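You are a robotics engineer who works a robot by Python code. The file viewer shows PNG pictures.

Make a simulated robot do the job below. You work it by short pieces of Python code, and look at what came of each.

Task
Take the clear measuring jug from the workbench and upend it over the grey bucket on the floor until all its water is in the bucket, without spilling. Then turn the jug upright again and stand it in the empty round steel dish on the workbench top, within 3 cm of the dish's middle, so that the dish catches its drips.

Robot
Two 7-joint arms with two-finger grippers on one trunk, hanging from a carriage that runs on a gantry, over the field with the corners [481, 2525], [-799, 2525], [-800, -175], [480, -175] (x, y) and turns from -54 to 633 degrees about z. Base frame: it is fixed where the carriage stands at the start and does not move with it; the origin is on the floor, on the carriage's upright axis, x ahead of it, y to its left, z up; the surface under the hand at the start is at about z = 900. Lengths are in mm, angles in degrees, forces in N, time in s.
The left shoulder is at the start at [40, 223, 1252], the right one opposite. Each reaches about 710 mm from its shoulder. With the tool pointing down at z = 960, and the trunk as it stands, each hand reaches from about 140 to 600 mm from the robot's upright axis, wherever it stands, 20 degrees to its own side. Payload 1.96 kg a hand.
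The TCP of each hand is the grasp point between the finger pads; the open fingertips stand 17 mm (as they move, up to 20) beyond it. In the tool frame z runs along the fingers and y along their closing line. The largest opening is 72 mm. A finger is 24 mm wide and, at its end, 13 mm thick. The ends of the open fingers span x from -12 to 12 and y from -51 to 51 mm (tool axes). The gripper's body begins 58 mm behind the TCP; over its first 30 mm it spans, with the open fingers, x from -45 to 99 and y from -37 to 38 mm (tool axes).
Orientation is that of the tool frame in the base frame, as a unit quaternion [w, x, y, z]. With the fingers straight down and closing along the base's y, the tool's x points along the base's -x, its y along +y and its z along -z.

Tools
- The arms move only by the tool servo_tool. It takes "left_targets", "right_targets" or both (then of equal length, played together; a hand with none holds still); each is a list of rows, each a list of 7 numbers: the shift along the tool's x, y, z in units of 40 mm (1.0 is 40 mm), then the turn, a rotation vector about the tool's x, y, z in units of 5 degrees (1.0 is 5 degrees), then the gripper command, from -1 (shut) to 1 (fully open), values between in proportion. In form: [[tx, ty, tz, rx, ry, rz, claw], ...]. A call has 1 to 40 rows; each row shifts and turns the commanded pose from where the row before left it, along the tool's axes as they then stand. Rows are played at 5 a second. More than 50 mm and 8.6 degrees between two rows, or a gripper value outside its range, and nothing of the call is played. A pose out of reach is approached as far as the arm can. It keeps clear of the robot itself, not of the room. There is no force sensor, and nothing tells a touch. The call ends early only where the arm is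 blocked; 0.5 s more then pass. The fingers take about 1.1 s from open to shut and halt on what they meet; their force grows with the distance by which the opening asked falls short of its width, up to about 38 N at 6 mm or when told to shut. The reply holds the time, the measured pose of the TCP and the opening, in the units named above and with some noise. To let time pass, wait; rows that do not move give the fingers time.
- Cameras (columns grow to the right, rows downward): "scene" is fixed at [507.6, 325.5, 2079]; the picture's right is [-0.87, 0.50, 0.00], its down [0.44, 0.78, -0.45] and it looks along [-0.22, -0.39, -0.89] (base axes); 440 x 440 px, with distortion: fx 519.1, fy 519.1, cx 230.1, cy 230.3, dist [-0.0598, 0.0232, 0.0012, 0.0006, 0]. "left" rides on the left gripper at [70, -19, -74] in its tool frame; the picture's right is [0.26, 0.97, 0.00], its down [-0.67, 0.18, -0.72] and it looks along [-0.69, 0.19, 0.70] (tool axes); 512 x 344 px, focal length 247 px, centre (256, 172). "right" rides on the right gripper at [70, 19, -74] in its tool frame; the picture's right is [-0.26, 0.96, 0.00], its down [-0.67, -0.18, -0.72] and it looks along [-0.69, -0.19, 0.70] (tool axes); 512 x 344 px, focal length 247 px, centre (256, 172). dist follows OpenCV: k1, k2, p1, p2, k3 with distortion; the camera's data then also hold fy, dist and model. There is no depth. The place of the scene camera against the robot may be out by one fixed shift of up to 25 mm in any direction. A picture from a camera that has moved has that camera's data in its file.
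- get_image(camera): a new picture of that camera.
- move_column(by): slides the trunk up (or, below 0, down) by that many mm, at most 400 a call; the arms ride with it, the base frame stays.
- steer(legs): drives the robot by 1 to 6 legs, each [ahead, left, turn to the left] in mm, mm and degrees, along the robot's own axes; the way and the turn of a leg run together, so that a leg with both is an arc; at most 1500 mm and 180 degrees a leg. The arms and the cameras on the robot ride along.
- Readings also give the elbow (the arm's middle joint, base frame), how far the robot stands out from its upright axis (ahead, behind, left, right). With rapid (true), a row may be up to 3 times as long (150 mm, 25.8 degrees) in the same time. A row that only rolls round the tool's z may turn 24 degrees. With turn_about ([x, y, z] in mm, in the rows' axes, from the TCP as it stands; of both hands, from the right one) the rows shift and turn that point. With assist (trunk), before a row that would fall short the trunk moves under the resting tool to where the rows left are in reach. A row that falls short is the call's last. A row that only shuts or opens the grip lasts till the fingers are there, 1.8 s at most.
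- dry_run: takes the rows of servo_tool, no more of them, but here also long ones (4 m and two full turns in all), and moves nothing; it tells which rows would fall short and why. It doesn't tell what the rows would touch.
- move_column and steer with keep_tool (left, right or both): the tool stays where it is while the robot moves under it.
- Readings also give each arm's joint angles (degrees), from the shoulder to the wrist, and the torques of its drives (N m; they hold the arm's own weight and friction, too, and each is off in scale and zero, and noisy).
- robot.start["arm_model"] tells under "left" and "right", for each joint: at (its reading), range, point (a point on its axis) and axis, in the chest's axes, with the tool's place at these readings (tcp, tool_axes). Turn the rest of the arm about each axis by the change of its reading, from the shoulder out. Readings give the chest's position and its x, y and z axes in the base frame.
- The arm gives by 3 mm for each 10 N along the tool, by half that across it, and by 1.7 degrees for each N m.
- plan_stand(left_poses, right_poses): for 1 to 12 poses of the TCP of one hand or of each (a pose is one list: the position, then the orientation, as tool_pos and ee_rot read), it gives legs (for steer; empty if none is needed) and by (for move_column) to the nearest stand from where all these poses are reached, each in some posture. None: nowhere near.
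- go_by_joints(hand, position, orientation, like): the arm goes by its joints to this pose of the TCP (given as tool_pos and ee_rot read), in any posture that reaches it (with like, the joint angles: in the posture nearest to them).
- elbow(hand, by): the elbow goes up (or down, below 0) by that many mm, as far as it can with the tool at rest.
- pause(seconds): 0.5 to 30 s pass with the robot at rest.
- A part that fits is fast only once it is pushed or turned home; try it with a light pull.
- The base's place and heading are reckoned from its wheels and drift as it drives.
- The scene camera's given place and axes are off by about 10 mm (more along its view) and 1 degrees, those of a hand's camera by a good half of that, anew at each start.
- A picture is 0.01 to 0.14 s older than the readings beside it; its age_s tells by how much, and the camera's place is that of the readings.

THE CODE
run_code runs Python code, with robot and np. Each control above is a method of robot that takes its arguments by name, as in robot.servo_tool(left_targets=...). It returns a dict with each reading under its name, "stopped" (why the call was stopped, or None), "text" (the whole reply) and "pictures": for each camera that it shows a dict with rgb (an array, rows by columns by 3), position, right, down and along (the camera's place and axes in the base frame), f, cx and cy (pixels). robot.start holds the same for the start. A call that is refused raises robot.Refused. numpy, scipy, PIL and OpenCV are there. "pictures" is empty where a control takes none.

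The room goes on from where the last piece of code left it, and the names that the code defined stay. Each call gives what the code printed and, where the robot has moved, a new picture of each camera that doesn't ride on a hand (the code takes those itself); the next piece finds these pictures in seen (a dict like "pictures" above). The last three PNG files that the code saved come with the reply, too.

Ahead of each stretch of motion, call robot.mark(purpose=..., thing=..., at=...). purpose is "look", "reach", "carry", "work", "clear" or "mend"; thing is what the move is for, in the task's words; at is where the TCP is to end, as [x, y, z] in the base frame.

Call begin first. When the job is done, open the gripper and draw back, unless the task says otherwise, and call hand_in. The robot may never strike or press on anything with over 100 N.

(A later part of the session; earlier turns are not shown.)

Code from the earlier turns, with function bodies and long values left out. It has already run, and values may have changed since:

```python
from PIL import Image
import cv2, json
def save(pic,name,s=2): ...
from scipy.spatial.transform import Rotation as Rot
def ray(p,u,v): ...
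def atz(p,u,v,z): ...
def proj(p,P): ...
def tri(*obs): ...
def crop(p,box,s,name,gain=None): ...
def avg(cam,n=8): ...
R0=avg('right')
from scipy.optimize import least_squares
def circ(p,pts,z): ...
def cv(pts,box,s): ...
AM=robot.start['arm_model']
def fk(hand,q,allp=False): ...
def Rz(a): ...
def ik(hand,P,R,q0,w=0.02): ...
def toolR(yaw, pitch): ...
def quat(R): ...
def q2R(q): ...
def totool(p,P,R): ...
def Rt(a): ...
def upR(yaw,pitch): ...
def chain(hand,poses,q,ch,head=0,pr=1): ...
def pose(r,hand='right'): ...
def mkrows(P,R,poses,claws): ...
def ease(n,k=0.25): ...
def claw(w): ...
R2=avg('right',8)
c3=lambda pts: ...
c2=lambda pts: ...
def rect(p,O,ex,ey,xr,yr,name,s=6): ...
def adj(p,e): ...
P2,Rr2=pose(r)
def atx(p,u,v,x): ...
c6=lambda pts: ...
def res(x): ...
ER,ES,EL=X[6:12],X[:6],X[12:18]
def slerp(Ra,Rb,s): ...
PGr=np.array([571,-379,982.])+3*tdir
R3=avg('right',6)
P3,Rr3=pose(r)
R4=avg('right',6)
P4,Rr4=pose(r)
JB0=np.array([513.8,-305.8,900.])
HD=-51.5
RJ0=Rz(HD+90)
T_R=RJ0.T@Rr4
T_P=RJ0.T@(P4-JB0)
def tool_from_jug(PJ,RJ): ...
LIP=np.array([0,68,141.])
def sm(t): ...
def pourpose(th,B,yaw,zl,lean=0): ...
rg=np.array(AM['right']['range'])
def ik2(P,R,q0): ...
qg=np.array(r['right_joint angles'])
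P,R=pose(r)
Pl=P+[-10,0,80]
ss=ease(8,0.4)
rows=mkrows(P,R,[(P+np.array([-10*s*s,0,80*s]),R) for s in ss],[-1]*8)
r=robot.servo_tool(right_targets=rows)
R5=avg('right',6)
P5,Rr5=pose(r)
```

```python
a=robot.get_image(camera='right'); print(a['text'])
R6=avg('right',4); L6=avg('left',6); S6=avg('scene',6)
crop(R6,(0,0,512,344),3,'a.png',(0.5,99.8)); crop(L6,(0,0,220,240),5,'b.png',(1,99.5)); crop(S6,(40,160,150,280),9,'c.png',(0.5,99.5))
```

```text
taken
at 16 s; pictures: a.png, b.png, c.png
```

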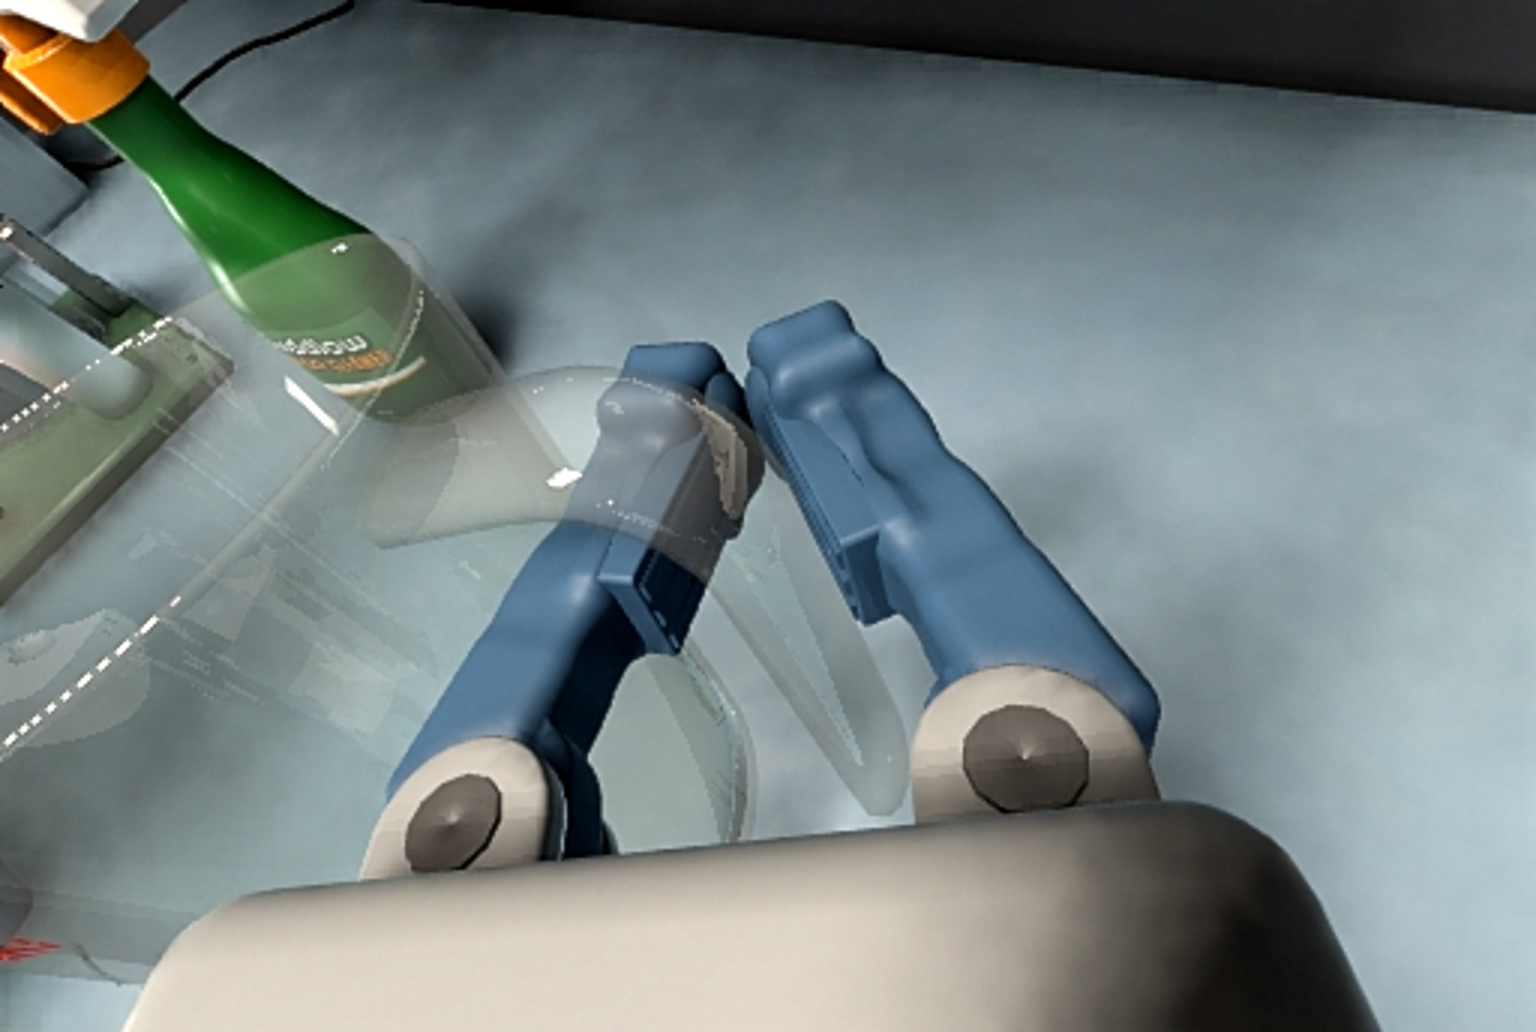

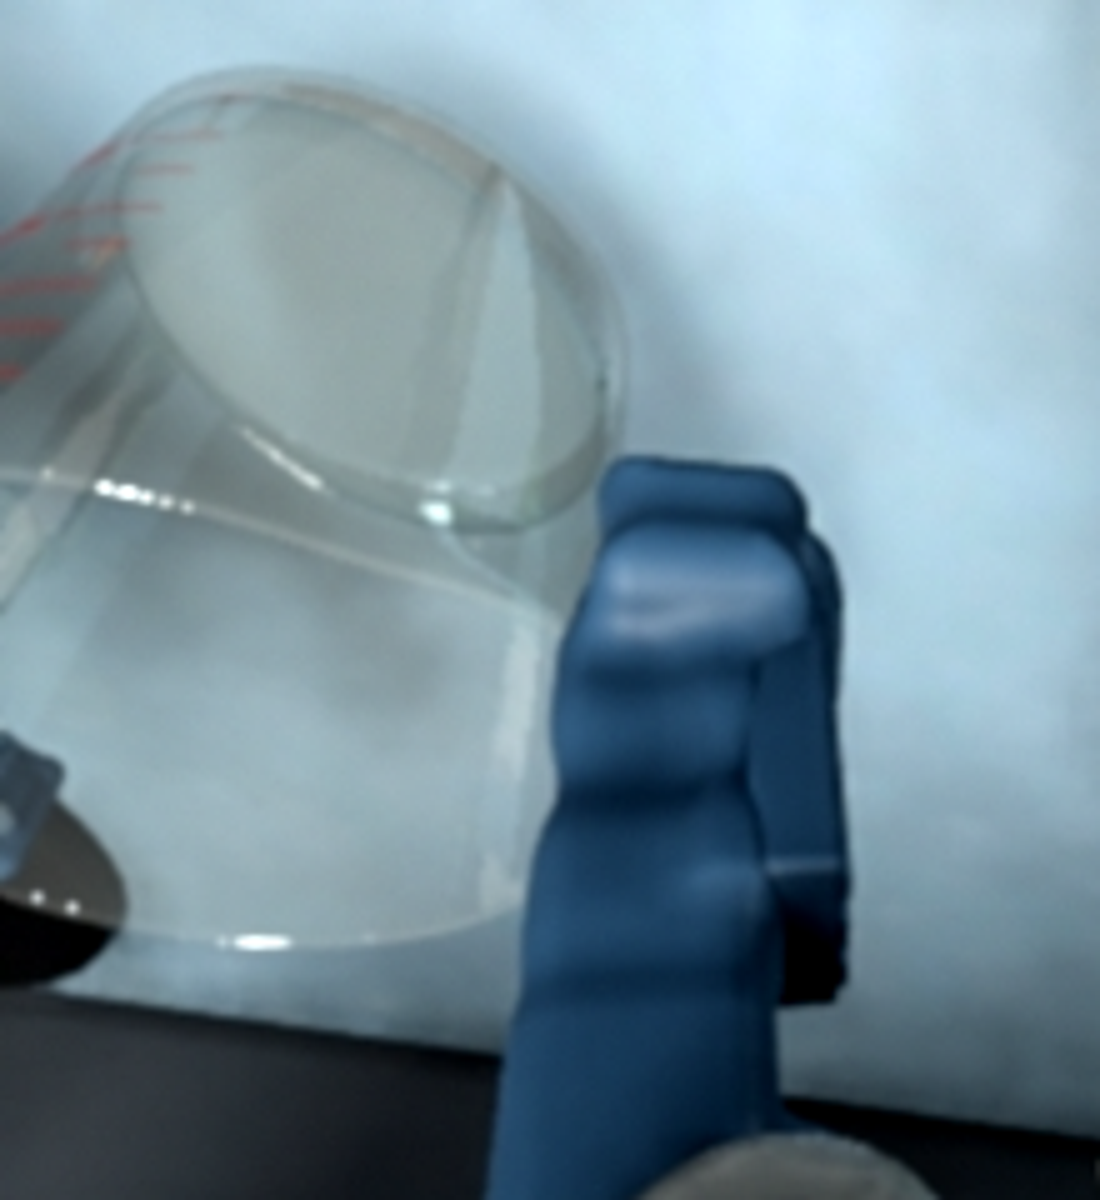

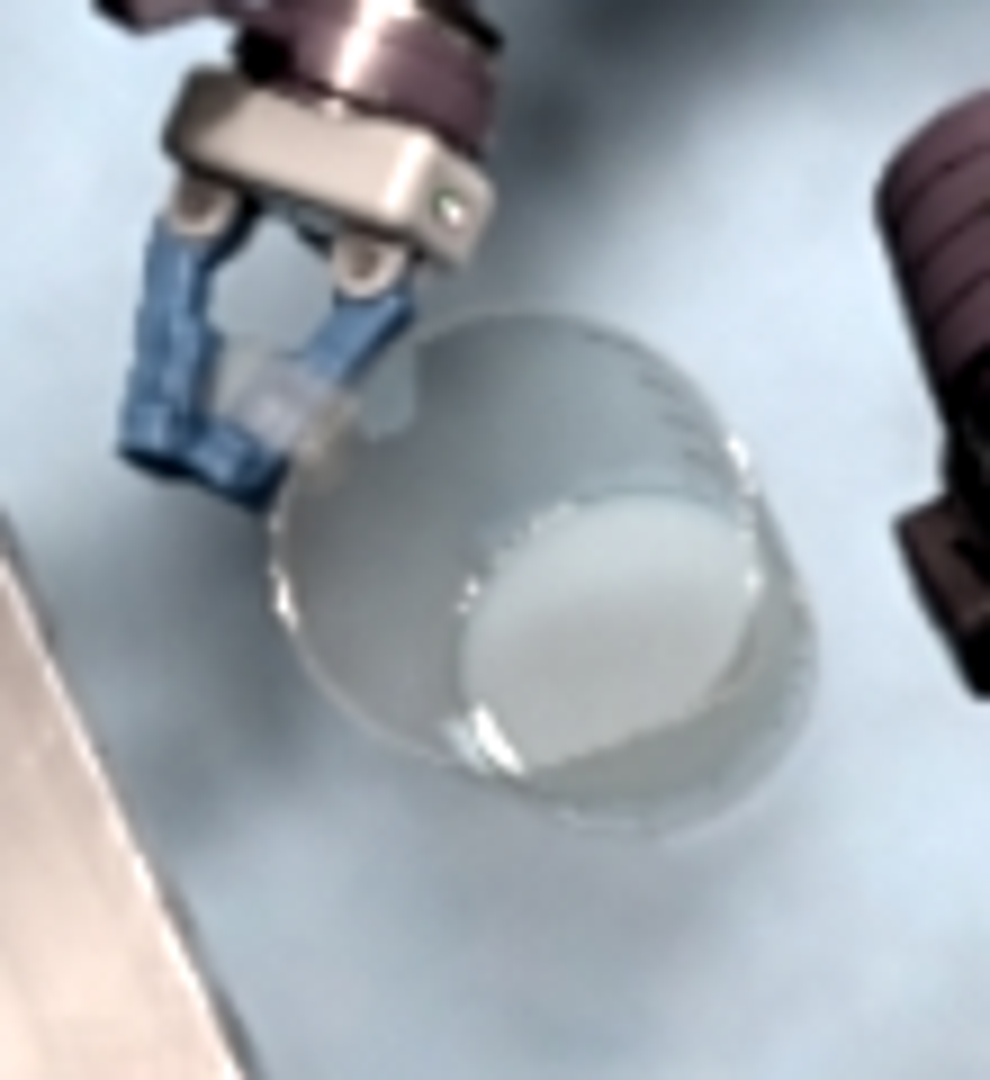

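```python
def fingerview(p,P,R,x=10,s=9):
    RT=totool(p,P,R)
    ys=np.arange(-45,45,1/s); zs=np.arange(30,-30,-1/s); Y,Z=np.meshgrid(ys,zs)
    uv=proj(RT,np.stack([np.full(Y.size,float(x)),Y.ravel(),Z.ravel()],1)).astype('float32')
    im=cv2.remap((255*np.clip(p['rgb']/200,0,1)**0.6).astype('uint8'),uv[:,0].reshape(Y.shape),uv[:,1].reshape(Y.shape),cv2.INTER_CUBIC)
    for y in range(-40,45,10):
        for z in range(-20,30,10): cv2.circle(im,(int((y+45)*s),int((30-z)*s)),2,(255,255,0) if y and z else (255,0,0),-1)
    return im
ims=[fingerview(R2,P2,Rr2),fingerview(R3,P3,Rr3),fingerview(R4,P4,Rr4),fingerview(R6,P5,Rr5)]
Image.fromarray(np.vstack([np.hstack(ims[:2]),np.hstack(ims[2:])])).save('a.png')
g=lambda p:255*np.clip(p['rgb']/200,0,1)**0.6
crop(g(R0),(115,120,200,230),10,'b.png'); crop(g(R6),(185,90,320,230),8,'c.png')
```

```text
at 16 s; pictures: a.png, b.png, c.png
```

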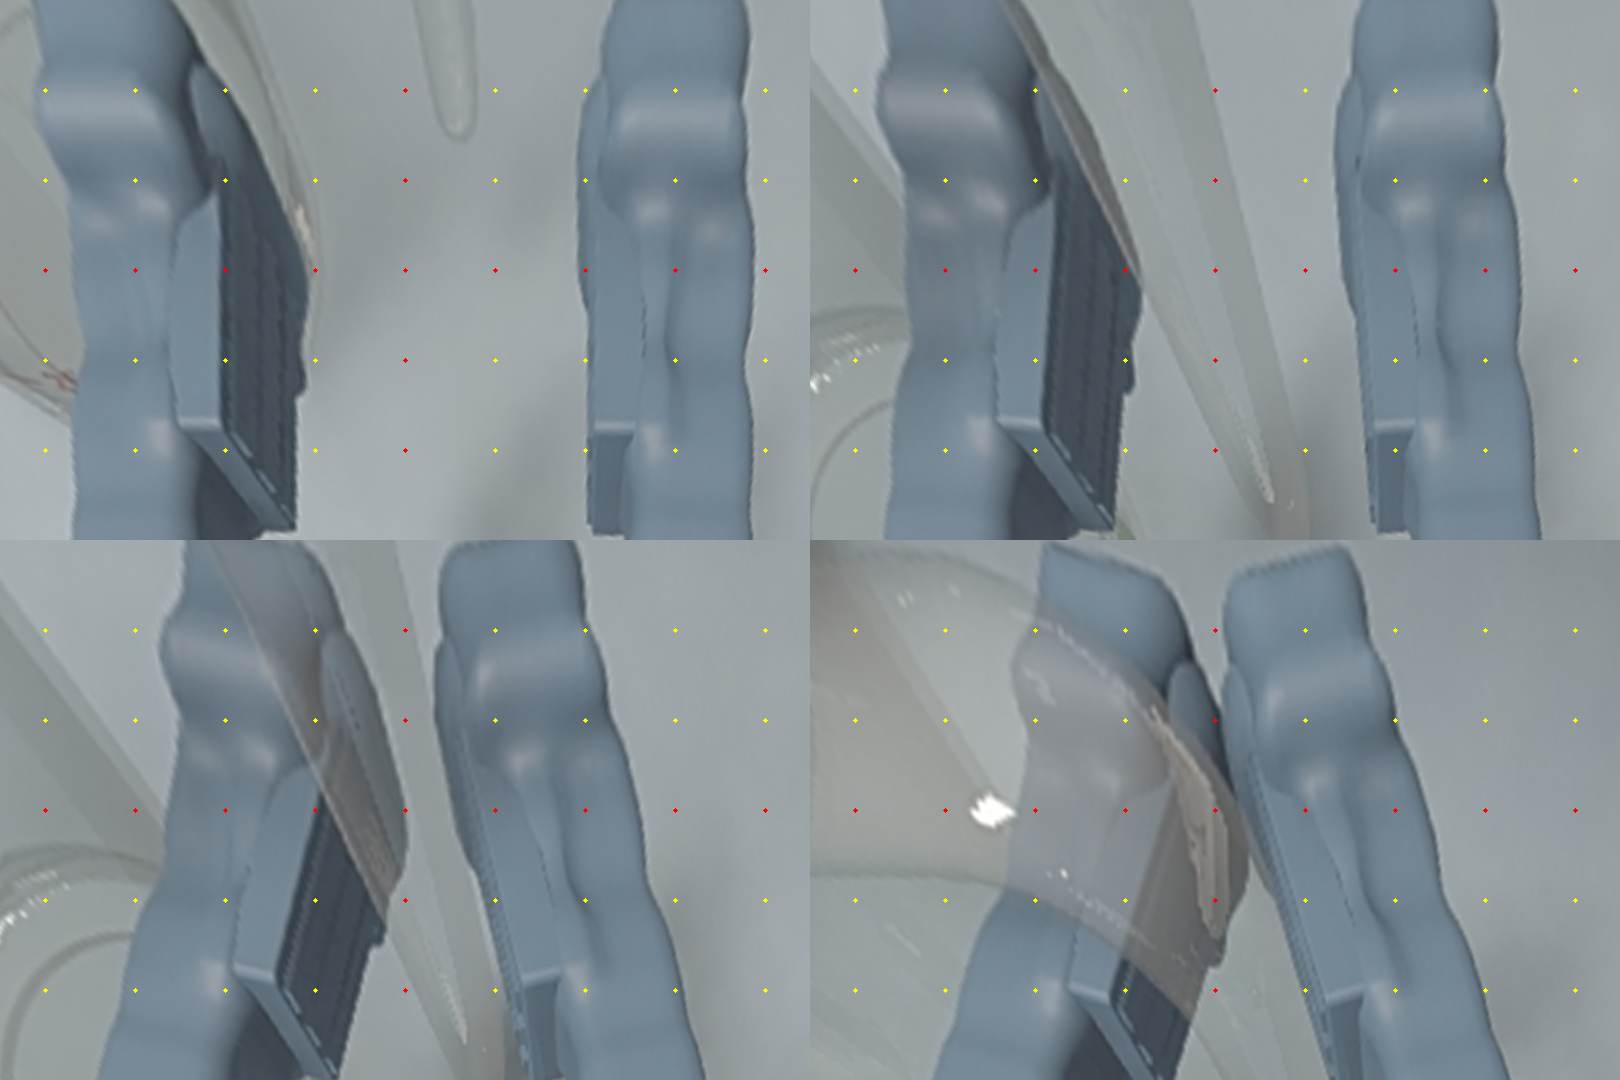

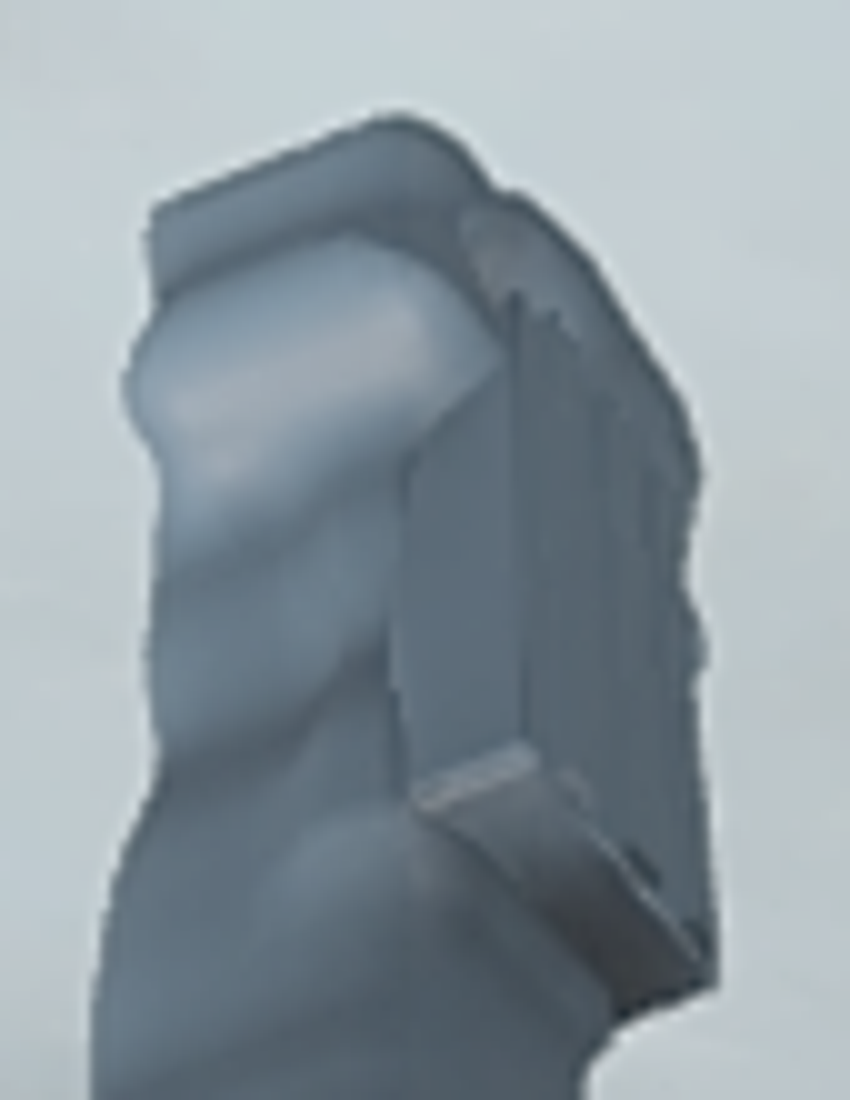

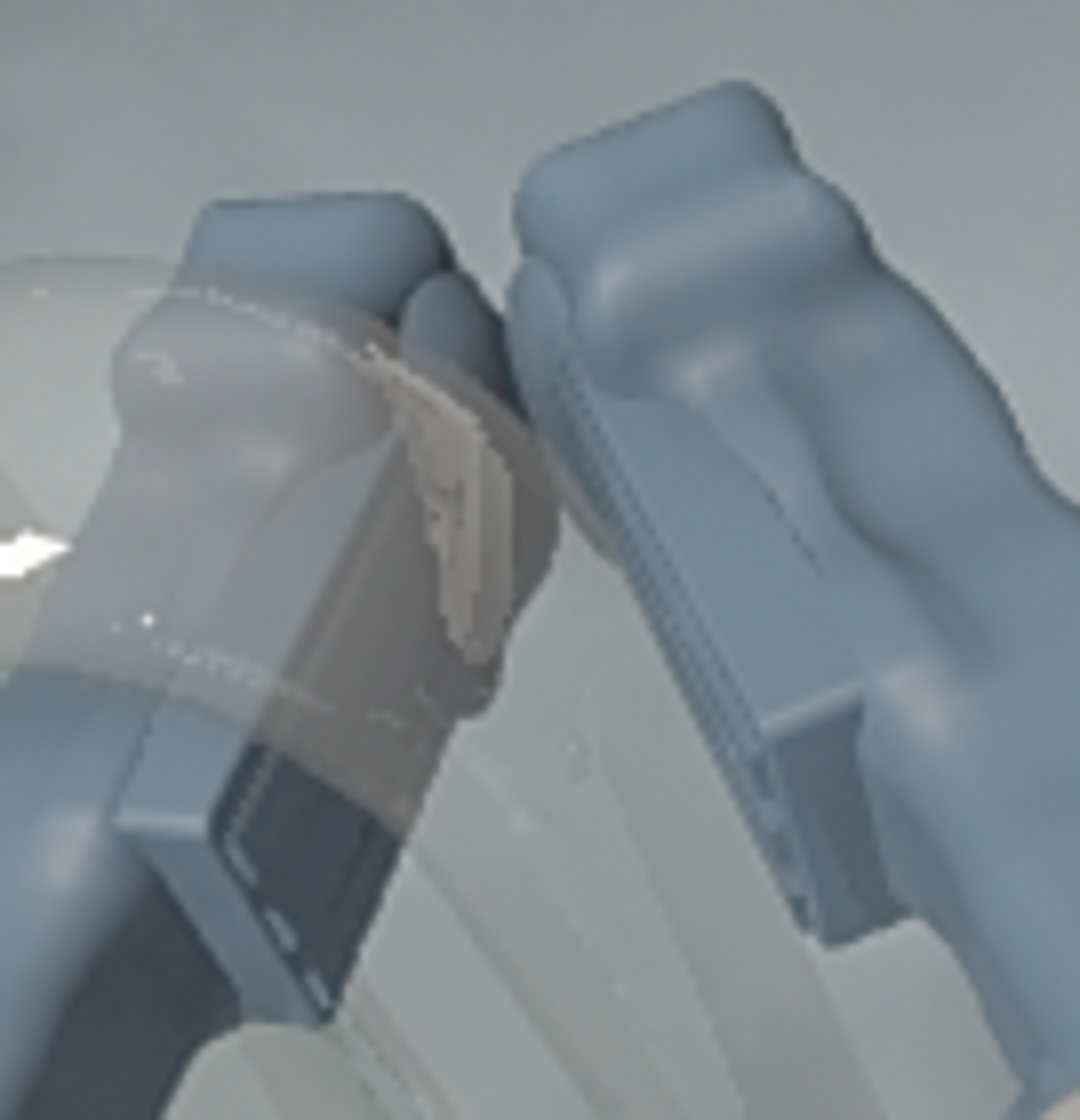

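```python
r=robot.get_image(camera='right'); print(r.keys())
import time
Pc,Rc=P5,Rr5; CH=np.array([31,-137,1251.6])
TP=np.array([0,-78.5,111.])
TR={'A':np.diag([1.,-1,-1]),'B':np.diag([-1.,1,-1])}
def pour7(th,B,sig,var,zl=380,rise=120,near=0):
    RJ=Rz(sig-90)@Rot.from_euler('x',-th,degrees=True).as_matrix(); l=Rz(sig)@[1,0,0]
    u=sm((th-100)/60)
    L=np.array([B[0],B[1],zl])+l*(-20-35*u+near*(1-sm(th/70)))+np.array([0,0,1.])*(150*(1-sm(th/85))+rise*u)
    PJ=L-RJ@LIP
    return PJ+RJ@TP,RJ@TR[var]
def dry(poses):
    rows=[];P,R=Pc,Rc
    for P2_,R2_ in poses:
        rows.append([*map(float,R.T@(P2_-P)/40),*map(float,np.degrees(Rot.from_matrix(R.T@R2_).as_rotvec())/5),-1]); P,R=P2_,R2_
    return robot.dry_run(right_targets=rows)
def trial(B,sig,var,zc=680,**k):
    off=CH-[0,0,zc]
    pre=[(np.array([480,-380,1060.]),Rz(50)@TR['A'])]
    if var=='B': pre.append((np.array([450,-380,1060.]),Rz(115)@TR['A']))
    ths=list(range(0,171,10))
    poses=pre+[(lambda p:(p[0]+off,p[1]))(pour7(th,B,sig,var,**k)) for th in ths]
    return dry(poses),len(pre)
t0=time.time()
d,n=trial((560,-220),180,'A',near=200); print(n,d['text'],d.keys(),time.time()-t0)
d,n=trial((450,-150),90,'B'); print(n,d['text'])
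d,n=trial((450,-250),270,'A'); print(n,d['text'])
```

```text
dict_keys(['stopped', 'text', 'taken', 'pictures'])
1 right hand would fall short: row 19 (row 19: joint 3, 5 at its end (1 is at the shoulder); short by 27.0 mm and 11.0 degrees; the last pose is in reach with the trunk moved by -100.0 mm; with assist the robot looks for a place from which the rows are in reach) dict_keys(['stopped', 'text', 'right hand would fall short', 'pictures']) 0.5867292881011963
2 right hand would fall short: row 9, 10, 11, 12, 13, 14, 15, 16, 17, 18, 19, 20 (row 9: the arm would meet the other arm; short by 4.0 mm and 2.0 degrees; the last pose is in reach with the trunk moved by -450.0 mm; with assist the robot looks for a place from which the rows are in reach)
1 right hand would fall short: row 16, 17, 18, 19 (row 16: the arm would meet the robot's body; short by 4.0 mm and 2.0 degrees; the last pose is in reach with the trunk moved by -200.0 mm; with assist the robot looks for a place from which the rows are in reach)
at 16 s; pictures: scene
```

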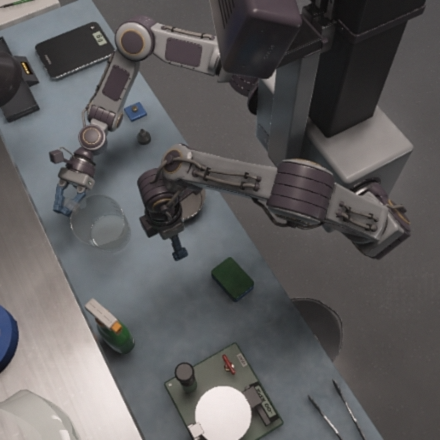

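```python
for sig in (195,210,225):
    for B in ((560,-220),(560,-280),(520,-220),(600,-240),(560,-150)):
        d,n=trial(B,sig,'A',near=170,rise=100); t=d['text']; print(sig,B,t[:150].replace('right hand would fall short: ',''))
R7=avg('right',4); S7=avg('scene',6); L7=avg('left',6)
crop(R7,(0,0,512,344),3,'a.png',(0.5,99.8)); crop(S7,(40,160,150,280),9,'c.png',(0.5,99.5)); crop(L7,(0,0,220,240),5,'b.png',(1,99.5))
```

```text
195 (560, -220) row 18, 19 (row 18: joint 3 at its end (1 is at the shoulder); short by 10.0 mm and 5.0 degrees; the last pose is in reac
195 (560, -280) row 18, 19 (row 18: joint 3 at its end (1 is at the shoulder); short by 14.0 mm and 8.0 degrees; the last pose is in reac
195 (520, -220) row 19 (row 19: joint 3, 5 at its end (1 is at the shoulder); short by 27.0 mm and 10.0 degrees; the last pose is in reac
195 (600, -240) row 2, 3, 19 (row 2: the arm is stretched; short by 20.0 mm and 7.0 degrees; the last pose is in reach with the trunk mov
195 (560, -150) row 18, 19 (row 18: joint 3 at its end (1 is at the shoulder); short by 7.0 mm and 4.0 degrees; the last pose is in reach
210 (560, -220) row 18, 19 (row 18: joint 3 at its end (1 is at the shoulder); short by 16.0 mm and 8.0 degrees; the last pose is in reac
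210 (560, -280) row 17, 18, 19 (row 17: joint 3 at its end (1 is at the shoulder); short by 4.0 mm and 3.0 degrees; the last pose is in r
210 (520, -220) row 18, 19 (row 18: joint 3, 5 at its end (1 is at the shoulder); short by 5.0 mm and 3.0 degrees; the last pose is in re
210 (600, -240) row 2, 3, 4, 17, 18, 19 (row 2: the arm is stretched; short by 20.0 mm and 9.0 degrees; the last pose is in reach with th
210 (560, -150) row 18, 19 (row 18: joint 3 at its end (1 is at the shoulder); short by 9.0 mm and 5.0 degrees; the last pose is in reach
225 (560, -220) row 17, 18, 19 (row 17: joint 3 at its end (1 is at the shoulder); short by 6.0 mm and 5.0 degrees; the last pose is in r
225 (560, -280) row 19 (row 19: joint 6 at its end (1 is at the shoulder); short by 27.0 mm and 10.0 degrees; the last pose is in reach w
225 (520, -220) row 18, 19 (row 18: joint 3 at its end (1 is at the shoulder); short by 16.0 mm and 9.0 degrees; the last pose is in reac
225 (600, -240) row 2, 3, 4, 5, 6, 7, 8, 16, 17, 18, 19 (row 2: the arm is stretched; short by 21.0 mm and 11.0 degrees; the last pose is
225 (560, -150) row 18, 19 (row 18: joint 3 at its end (1 is at the shoulder); short by 17.0 mm and 9.0 degrees; the last pose is in reac
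at 16 s; pictures: scene, a.png, c.png, b.png
```

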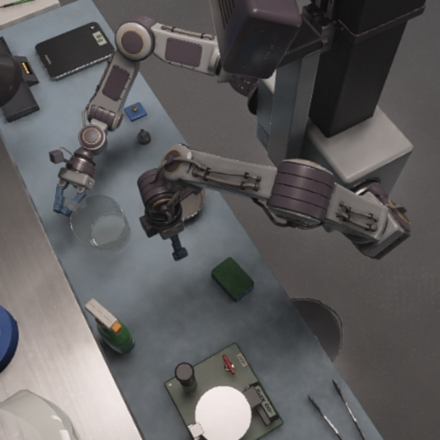

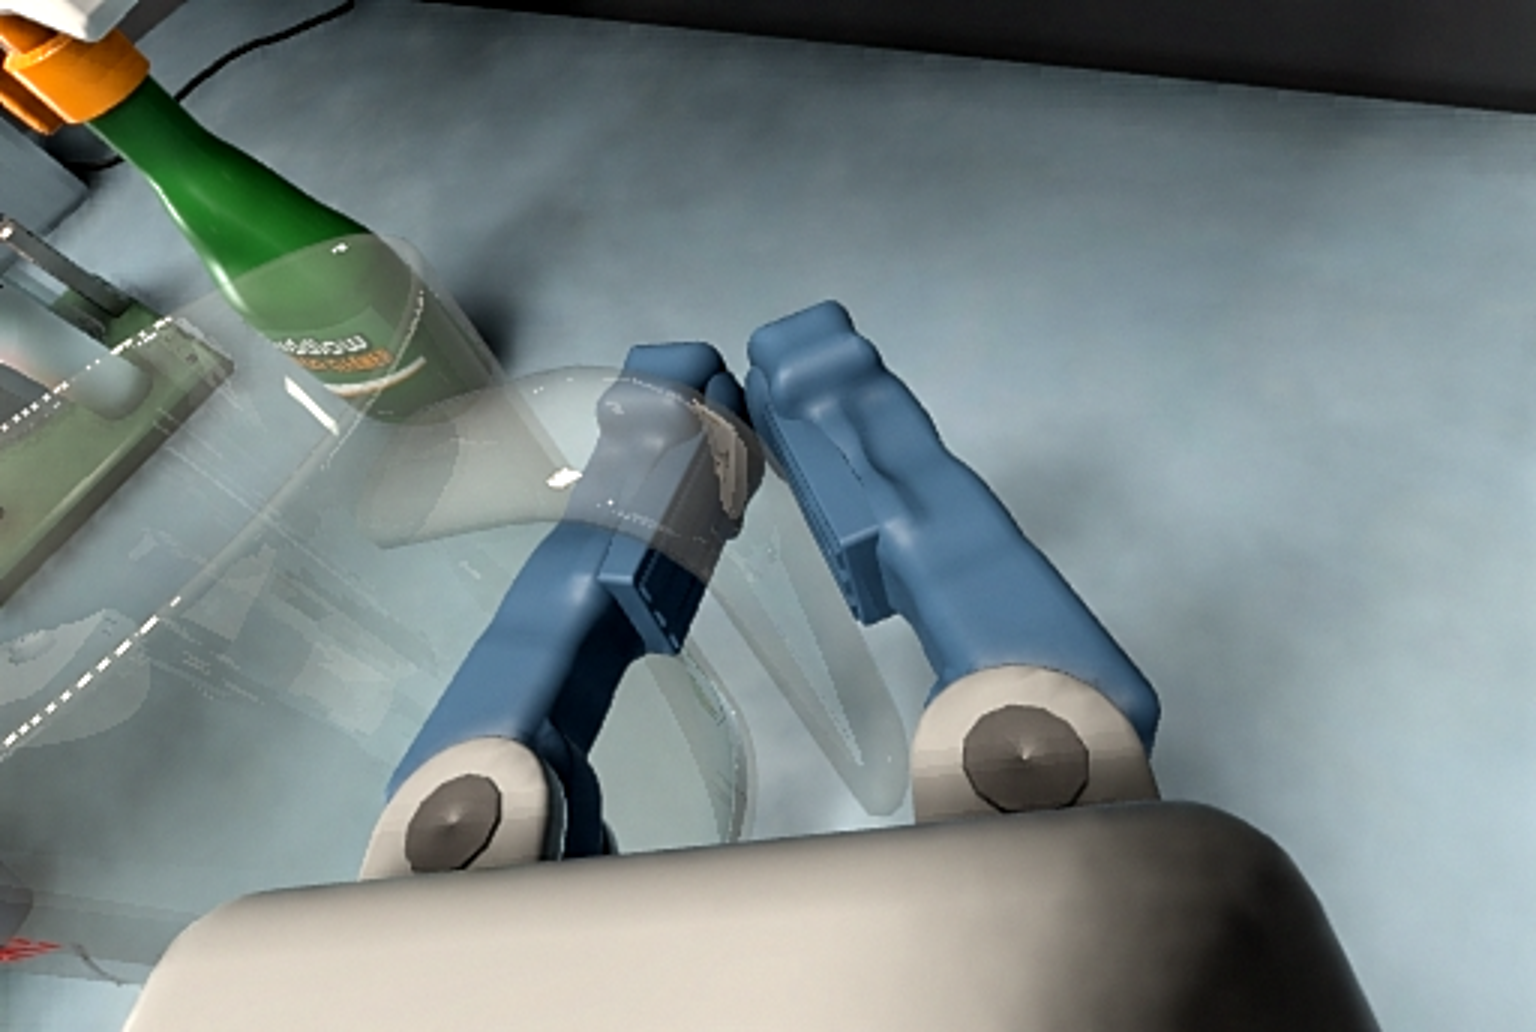

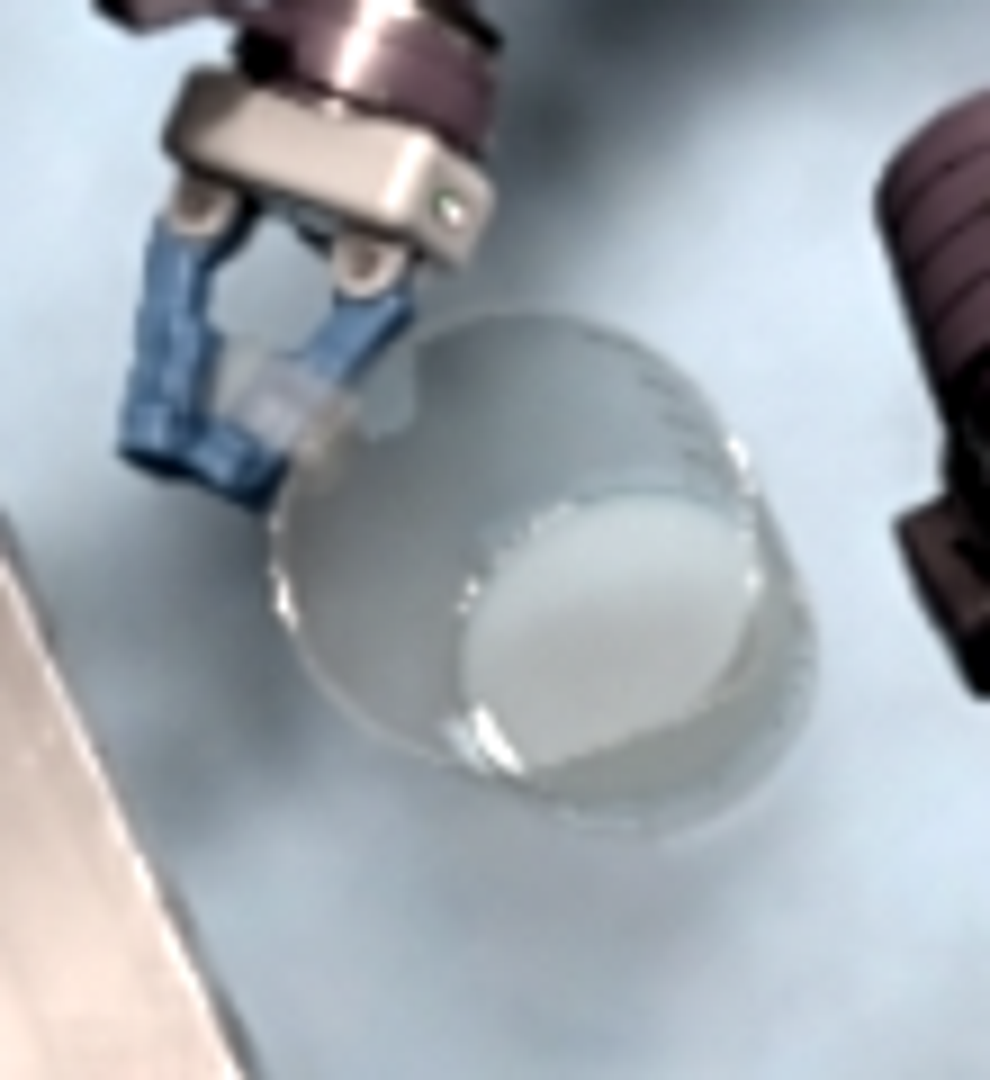

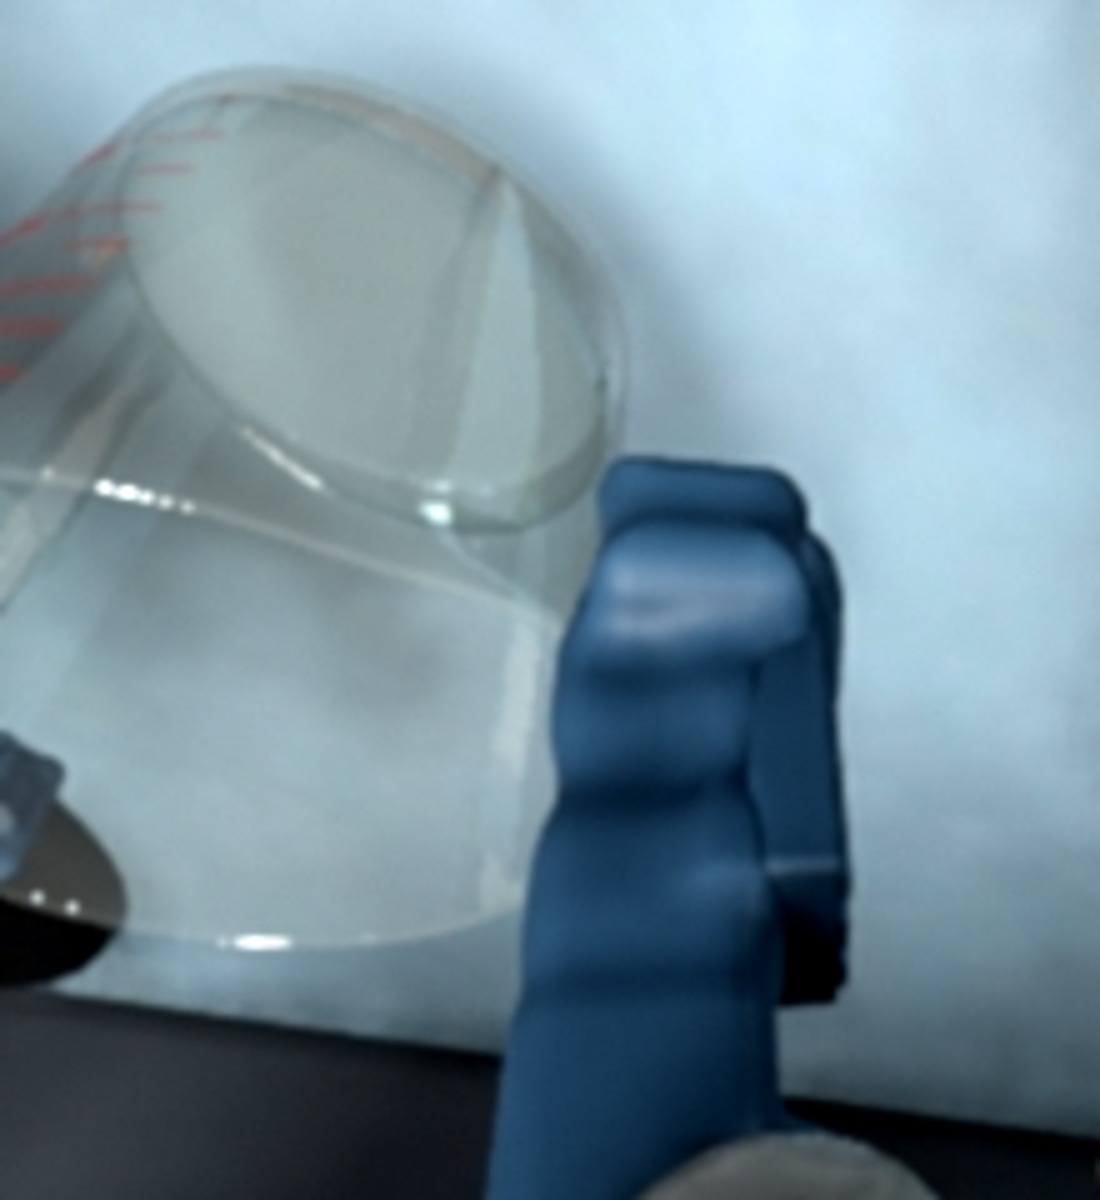

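```python
def ringpts(r_,z,n=360):
    a=np.linspace(0,2*np.pi,n,endpoint=False); return np.stack([r_*np.cos(a),r_*np.sin(a),np.full(n,z)],1)
def d2curve(C,pts):
    out=[]
    for p in pts:
        d=np.linalg.norm(C-p,axis=1); i=d.argmin(); t=C[(i+1)%len(C)]-C[i-1]; t/=np.linalg.norm(t); out.append(t[0]*(p-C[i])[1]-t[1]*(p-C[i])[0])
    return out
JTIP=np.array([0,-91.5,31.]); JROOT=RJ0.T@(np.array([541.3,-358.4,1029.6])-JB0)
def fitjug(obs,pobs,x0,free=None):
    def f(x):
        RJ=Rz(x[3])@Rot.from_euler('xy',x[4:6],degrees=True).as_matrix(); out=[]
        for cam,(r_,z),pp in obs: out+=d2curve(proj(cam,ringpts(r_,z)@RJ.T+x[:3]),np.array(pp))
        for cam,Pj,uv in pobs: out+=list(proj(cam,RJ@Pj+x[:3])[0]-uv)
        return np.r_[out,(x-x0)*(np.array([.01,.01,.01,.02,.02,.02]) if free is None else free)]
    s=least_squares(f,x0,loss='soft_l1'); x=s.x
    print('fit',x,'rms',np.sqrt(np.mean(s.fun**2)).round(2),'sd',np.sqrt(np.diag(np.linalg.inv(s.jac.T@s.jac))))
    return x[:3],Rz(x[3])@Rot.from_euler('xy',x[4:6],degrees=True).as_matrix()
S7a,L7a,R7a=adj(S7,ES),adj(L7,EL),adj(R7,ER)
RIM=(60,141.4);BOT=(51,2)
obs=[(S7a,RIM,cv([(520,312),(430,335),(275,520),(280,600),(340,700),(440,760),(620,330),(700,390),(745,470)],(40,160),9)),
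(L7a,RIM,cv([(0,478),(110,488),(190,508),(40,897),(130,930),(260,945),(400,935),(500,910)],(0,0),5)),
(L7a,BOT,cv([(270,65),(180,85),(400,100),(500,165),(590,265),(625,340)],(0,0),5)),
(R7a,RIM,c3([(10,745),(100,670),(180,600),(330,440),(400,350)])),(R7a,BOT,c3([(757,800),(745,720),(700,650)]))]
pobs=[(R7a,JTIP,c3([(885,808)])[0]),(R7a,JROOT,c3([(383,548)])[0])]
PJ,RJ=fitjug(obs,pobs,np.array([510,-310,940,38,-12,0.]))
ring=ringpts(50,0)@RJ.T+PJ; E=ring[ring[:,2].argmin()]
print('lowest',E,'axis',RJ[:,2]*100,'tilt',np.degrees(np.arccos(RJ[2,2])),'TCP in jug',RJ.T@(P5-PJ), 'tool in jug',RJ.T@Rr5*100)
```

```text
fit [ 495.7 -326.3  942.6   26.7   -7.8   11.8] rms 1.35 sd [0.6 0.6 0.5 0.7 0.3 0.3]
lowest [ 519.6 -284.1  930.5] axis [12.  21.2 97. ] tilt 14.094011868467275 TCP in jug [ 13.5 -92.  112.4] tool in jug [[  5.7  20.3  97.8]
 [-11.  -97.2  20.8]
 [ 99.2 -12.   -3.3]]
at 16 s; pictures: none, as the robot has not moved
```

```python
P,R=P5,Rr5
Rrel=RJ.T@R; Prel=RJ.T@(P-PJ)
RJt=Rz(32); PJt=np.array([460,-330,900.])
Pt=PJt+RJt@Prel; Rt_=RJt@Rrel; print(Pt,Rt_[:,2])
n=18; poses=[]
for i in range(1,n+1):
    t=i/n; a=sm(t/0.62); b=sm((t-0.35)/0.65)
    poses.append((np.r_[P[:2]+(Pt[:2]-P[:2])*a,P[2]+(Pt[2]-6-P[2])*b],slerp(R,Rt_,a)))
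rows=mkrows(P,R,poses,[-1]*n); d=robot.dry_run(right_targets=rows); print(d['text'])
assert 'every row' in d['text']
robot.mark(purpose='mend',thing='clear measuring jug',at=(Pt-[0,0,6]).round().tolist())
r=robot.servo_tool(right_targets=rows); print(r['text'])
R8=avg('right',4); S8=avg('scene',6); L8=avg('left',6); P8,Rr8=pose(r)
crop(R8,(0,0,512,344),3,'a.png',(0.5,99.8)); crop(S8,(50,160,160,280),9,'c.png',(0.5,99.5)); crop(L8,(0,0,220,200),5,'b.png',(1,99.5))
```

```text
[ 520.2 -400.8 1012.4] [ 0.7  0.7 -0. ]
rows 18 max step 6.976142111868739 1.9838830061513646
every row is in reach
time_s: 20.6
left_tool_pos: [400.3, -137.1, 1167.6]
left_ee_rot: [0.0, 0.001, 1.0, 0.0]
left_gripper_width: 71.8
left_joint angles: [143.4, -6.3, 52.1, 89.8, 43.9, -53.0, 10.2]
left_joint torques: [9.66, 5.42, 2.1, -5.14, -0.03, -0.04, 0.02]
left_elbow: [238.3, 35.5, 1449.7]
right_tool_pos: [519.6, -402.2, 1007.0]
right_ee_rot: [-0.302, 0.68, 0.227, 0.628]
right_gripper_width: 0.0
right_joint angles: [78.7, 49.5, 29.5, 71.2, -69.3, -11.1, 107.4]
right_joint torques: [10.8, 0.94, 4.01, -1.7, -2.05, 0.23, -0.04]
right_elbow: [241.3, -548.2, 1189.3]
right joints allow a turn about the tool's z of: [80.0, -290.0]
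trunk travel left (down, up): [-575.0, 265.0]
robot x, y, heading: [29.6, -134.7, -0.4]
stands out: [511.0, 94.0, 281.0, 483.0]
chest position: [31.1, -136.9, 1251.6]
chest axes: [[1.0, -0.0014, 0.0], [0.0014, 1.0, 0.0001], [0.0, -0.0001, 1.0]]
at 21 s; pictures: scene, a.png, c.png, b.png
```

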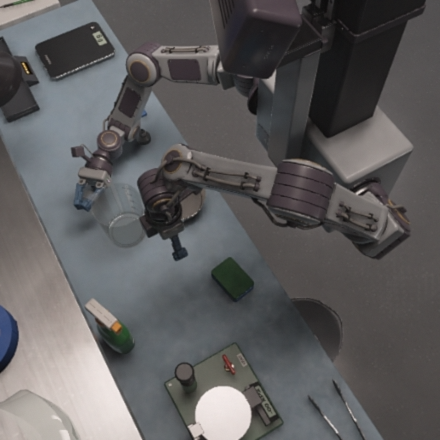

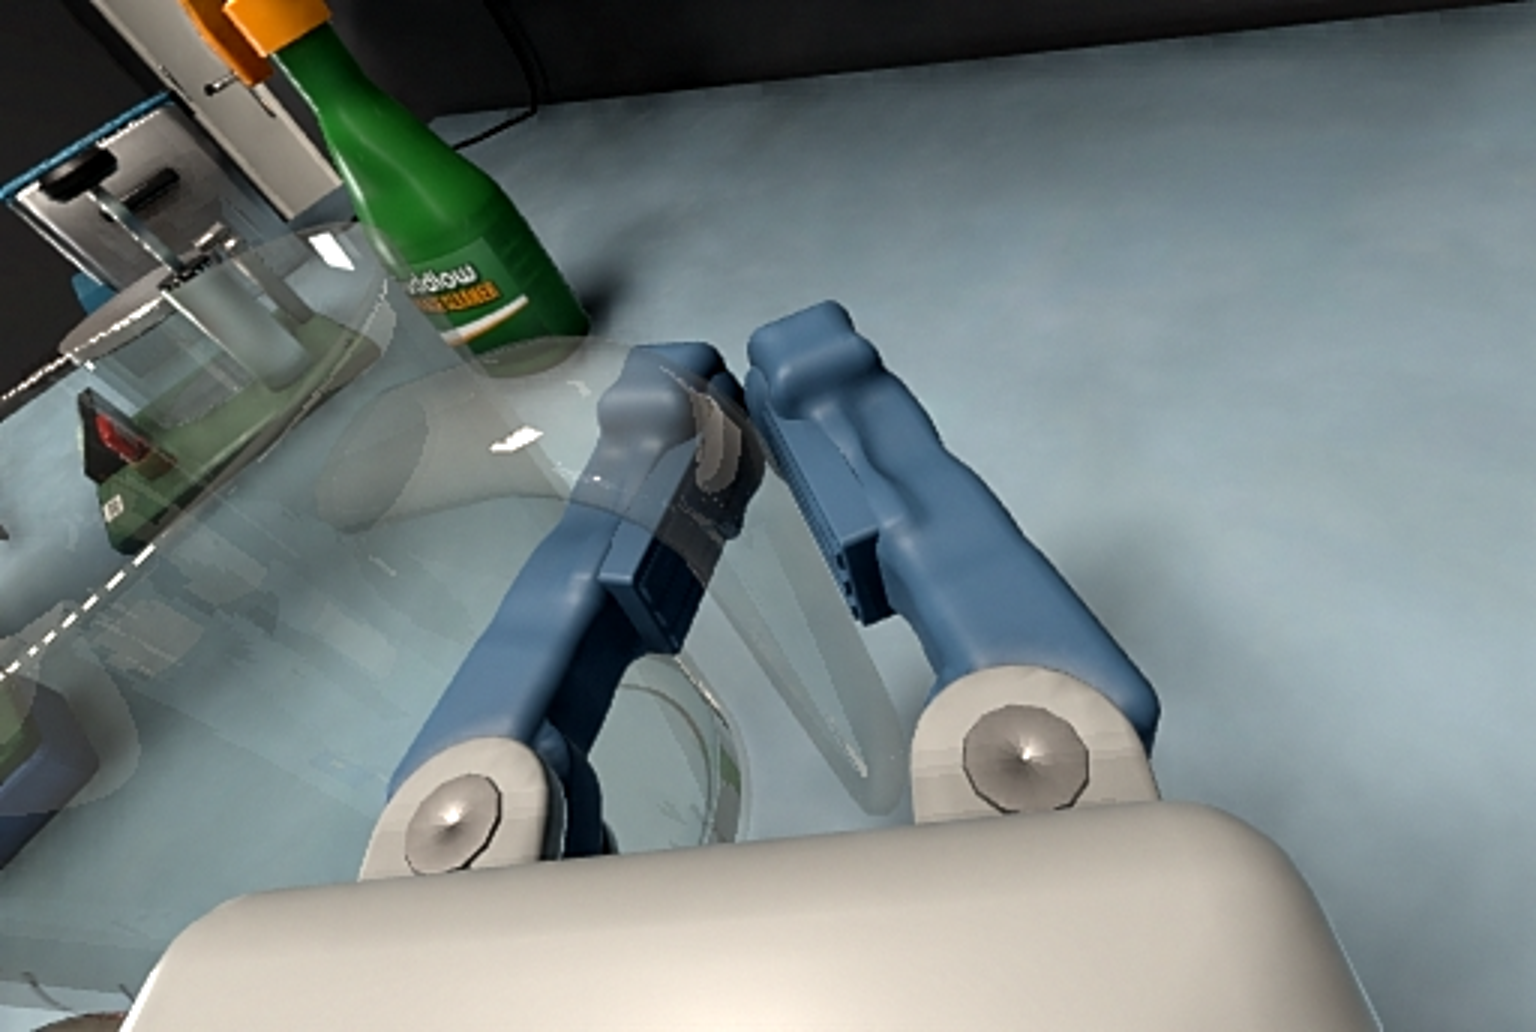

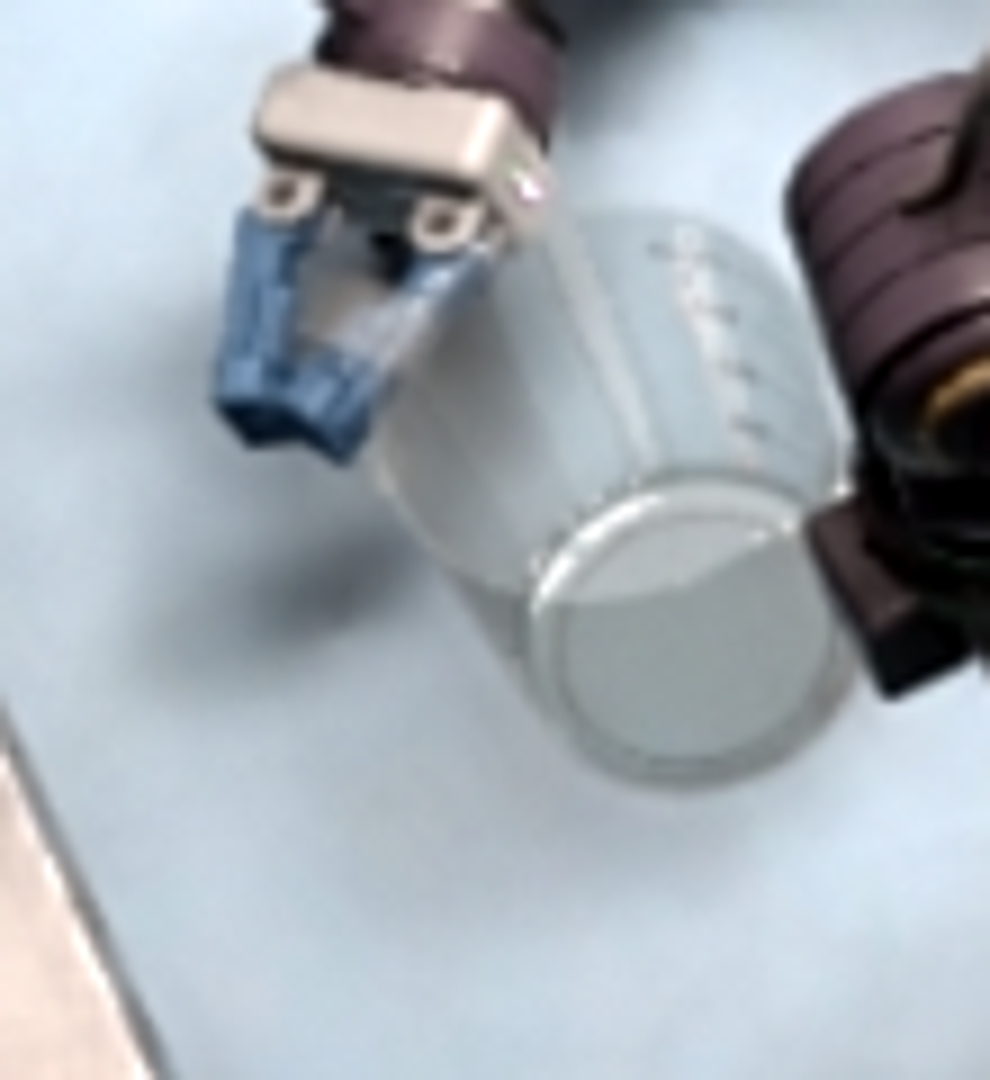

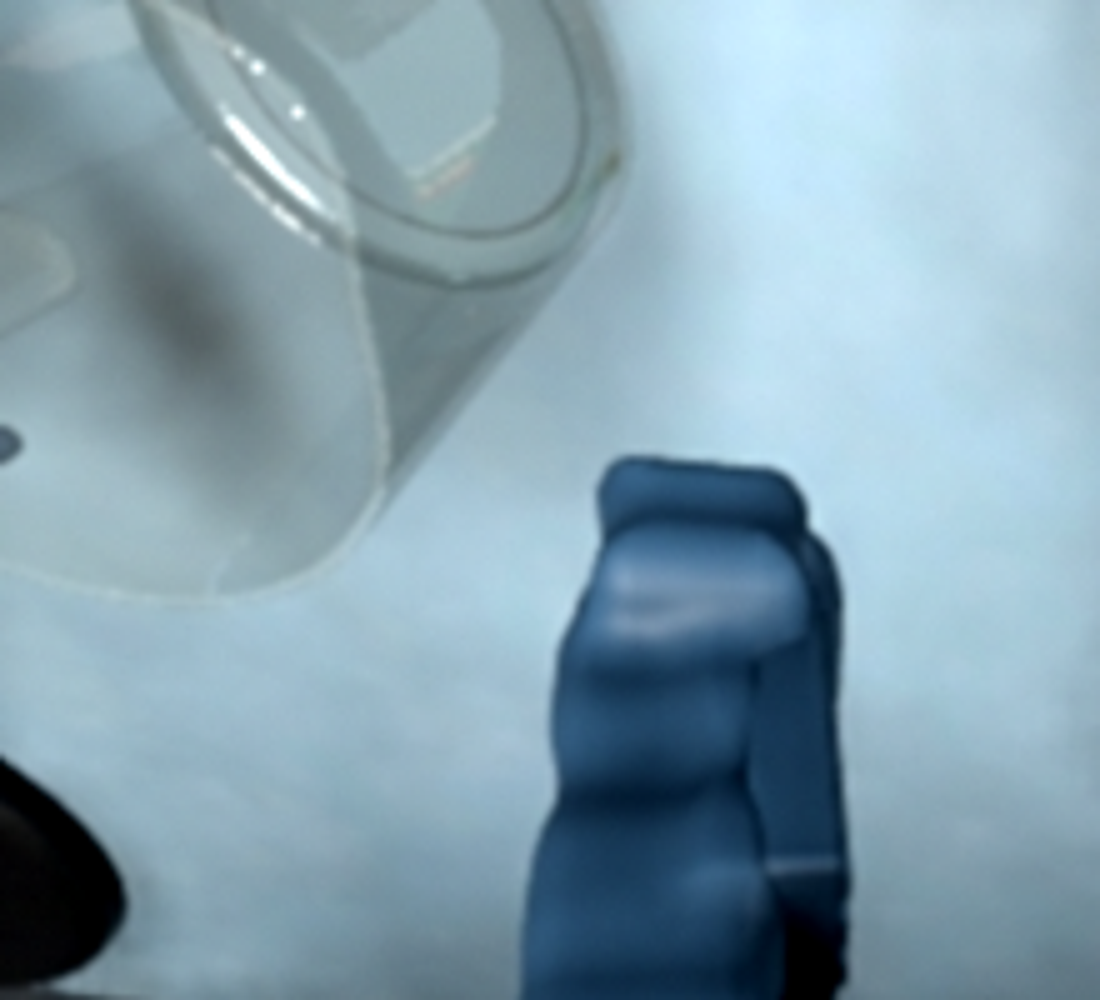

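```python
S8a,L8a,R8a=adj(S8,ES),adj(L8,EL),adj(R8,ER)
WAT=(48.9,14.6)
obs=[(S8a,RIM,cv([(620,205),(700,220),(780,280),(385,490),(450,570),(550,603)],(50,160),9)),
(S8a,BOT,cv([(680,792),(590,770),(780,765)],(50,160),9)),
(L8a,RIM,cv([(30,575),(120,597),(210,600),(300,572),(360,528)],(0,0),5)),
(L8a,WAT,cv([(150,50),(220,150),(330,240),(460,287),(560,260)],(0,0),5)),
(R8a,RIM,c3([(10,670),(80,610),(150,548),(260,460),(340,370),(385,290)])),(R8a,BOT,c3([(753,800),(742,730),(700,665)]))]
pobs=[(R8a,JTIP,c3([(882,806)])[0]),(R8a,JROOT,c3([(345,530)])[0]),(L8a,JTIP,cv([(62,270)],(0,0),5)[0])]
PJ,RJ=fitjug(obs,pobs,np.array([460,-330,900,32,0,0.]))
PJ,RJ=fitjug(obs,pobs,np.array([460,-330,900,32,0,0.]),np.array([.01,.01,1,.01,10,10]))
print('TCP in jug',RJ.T@(P8-PJ),'tool in jug',RJ.T@Rr8*100, JROOT)
```

```text
fit [ 454.  -333.6  900.1   34.4   -0.3    0.7] rms 2.17 sd [0.6 0.6 0.6 0.7 0.4 0.3]
fit [ 454.4 -333.   900.6   34.8   -0.     0.1] rms 2.25 sd [0.5 0.5 0.3 0.6 0.1 0.1]
TCP in jug [ 13.9 -94.1 106.4] tool in jug [[  4.7  15.8  98.6]
 [-12.  -97.9  16.2]
 [ 99.2 -12.6  -2.7]] [-11.2 -58.3 129.6]
at 21 s; pictures: none, as the robot has not moved
```

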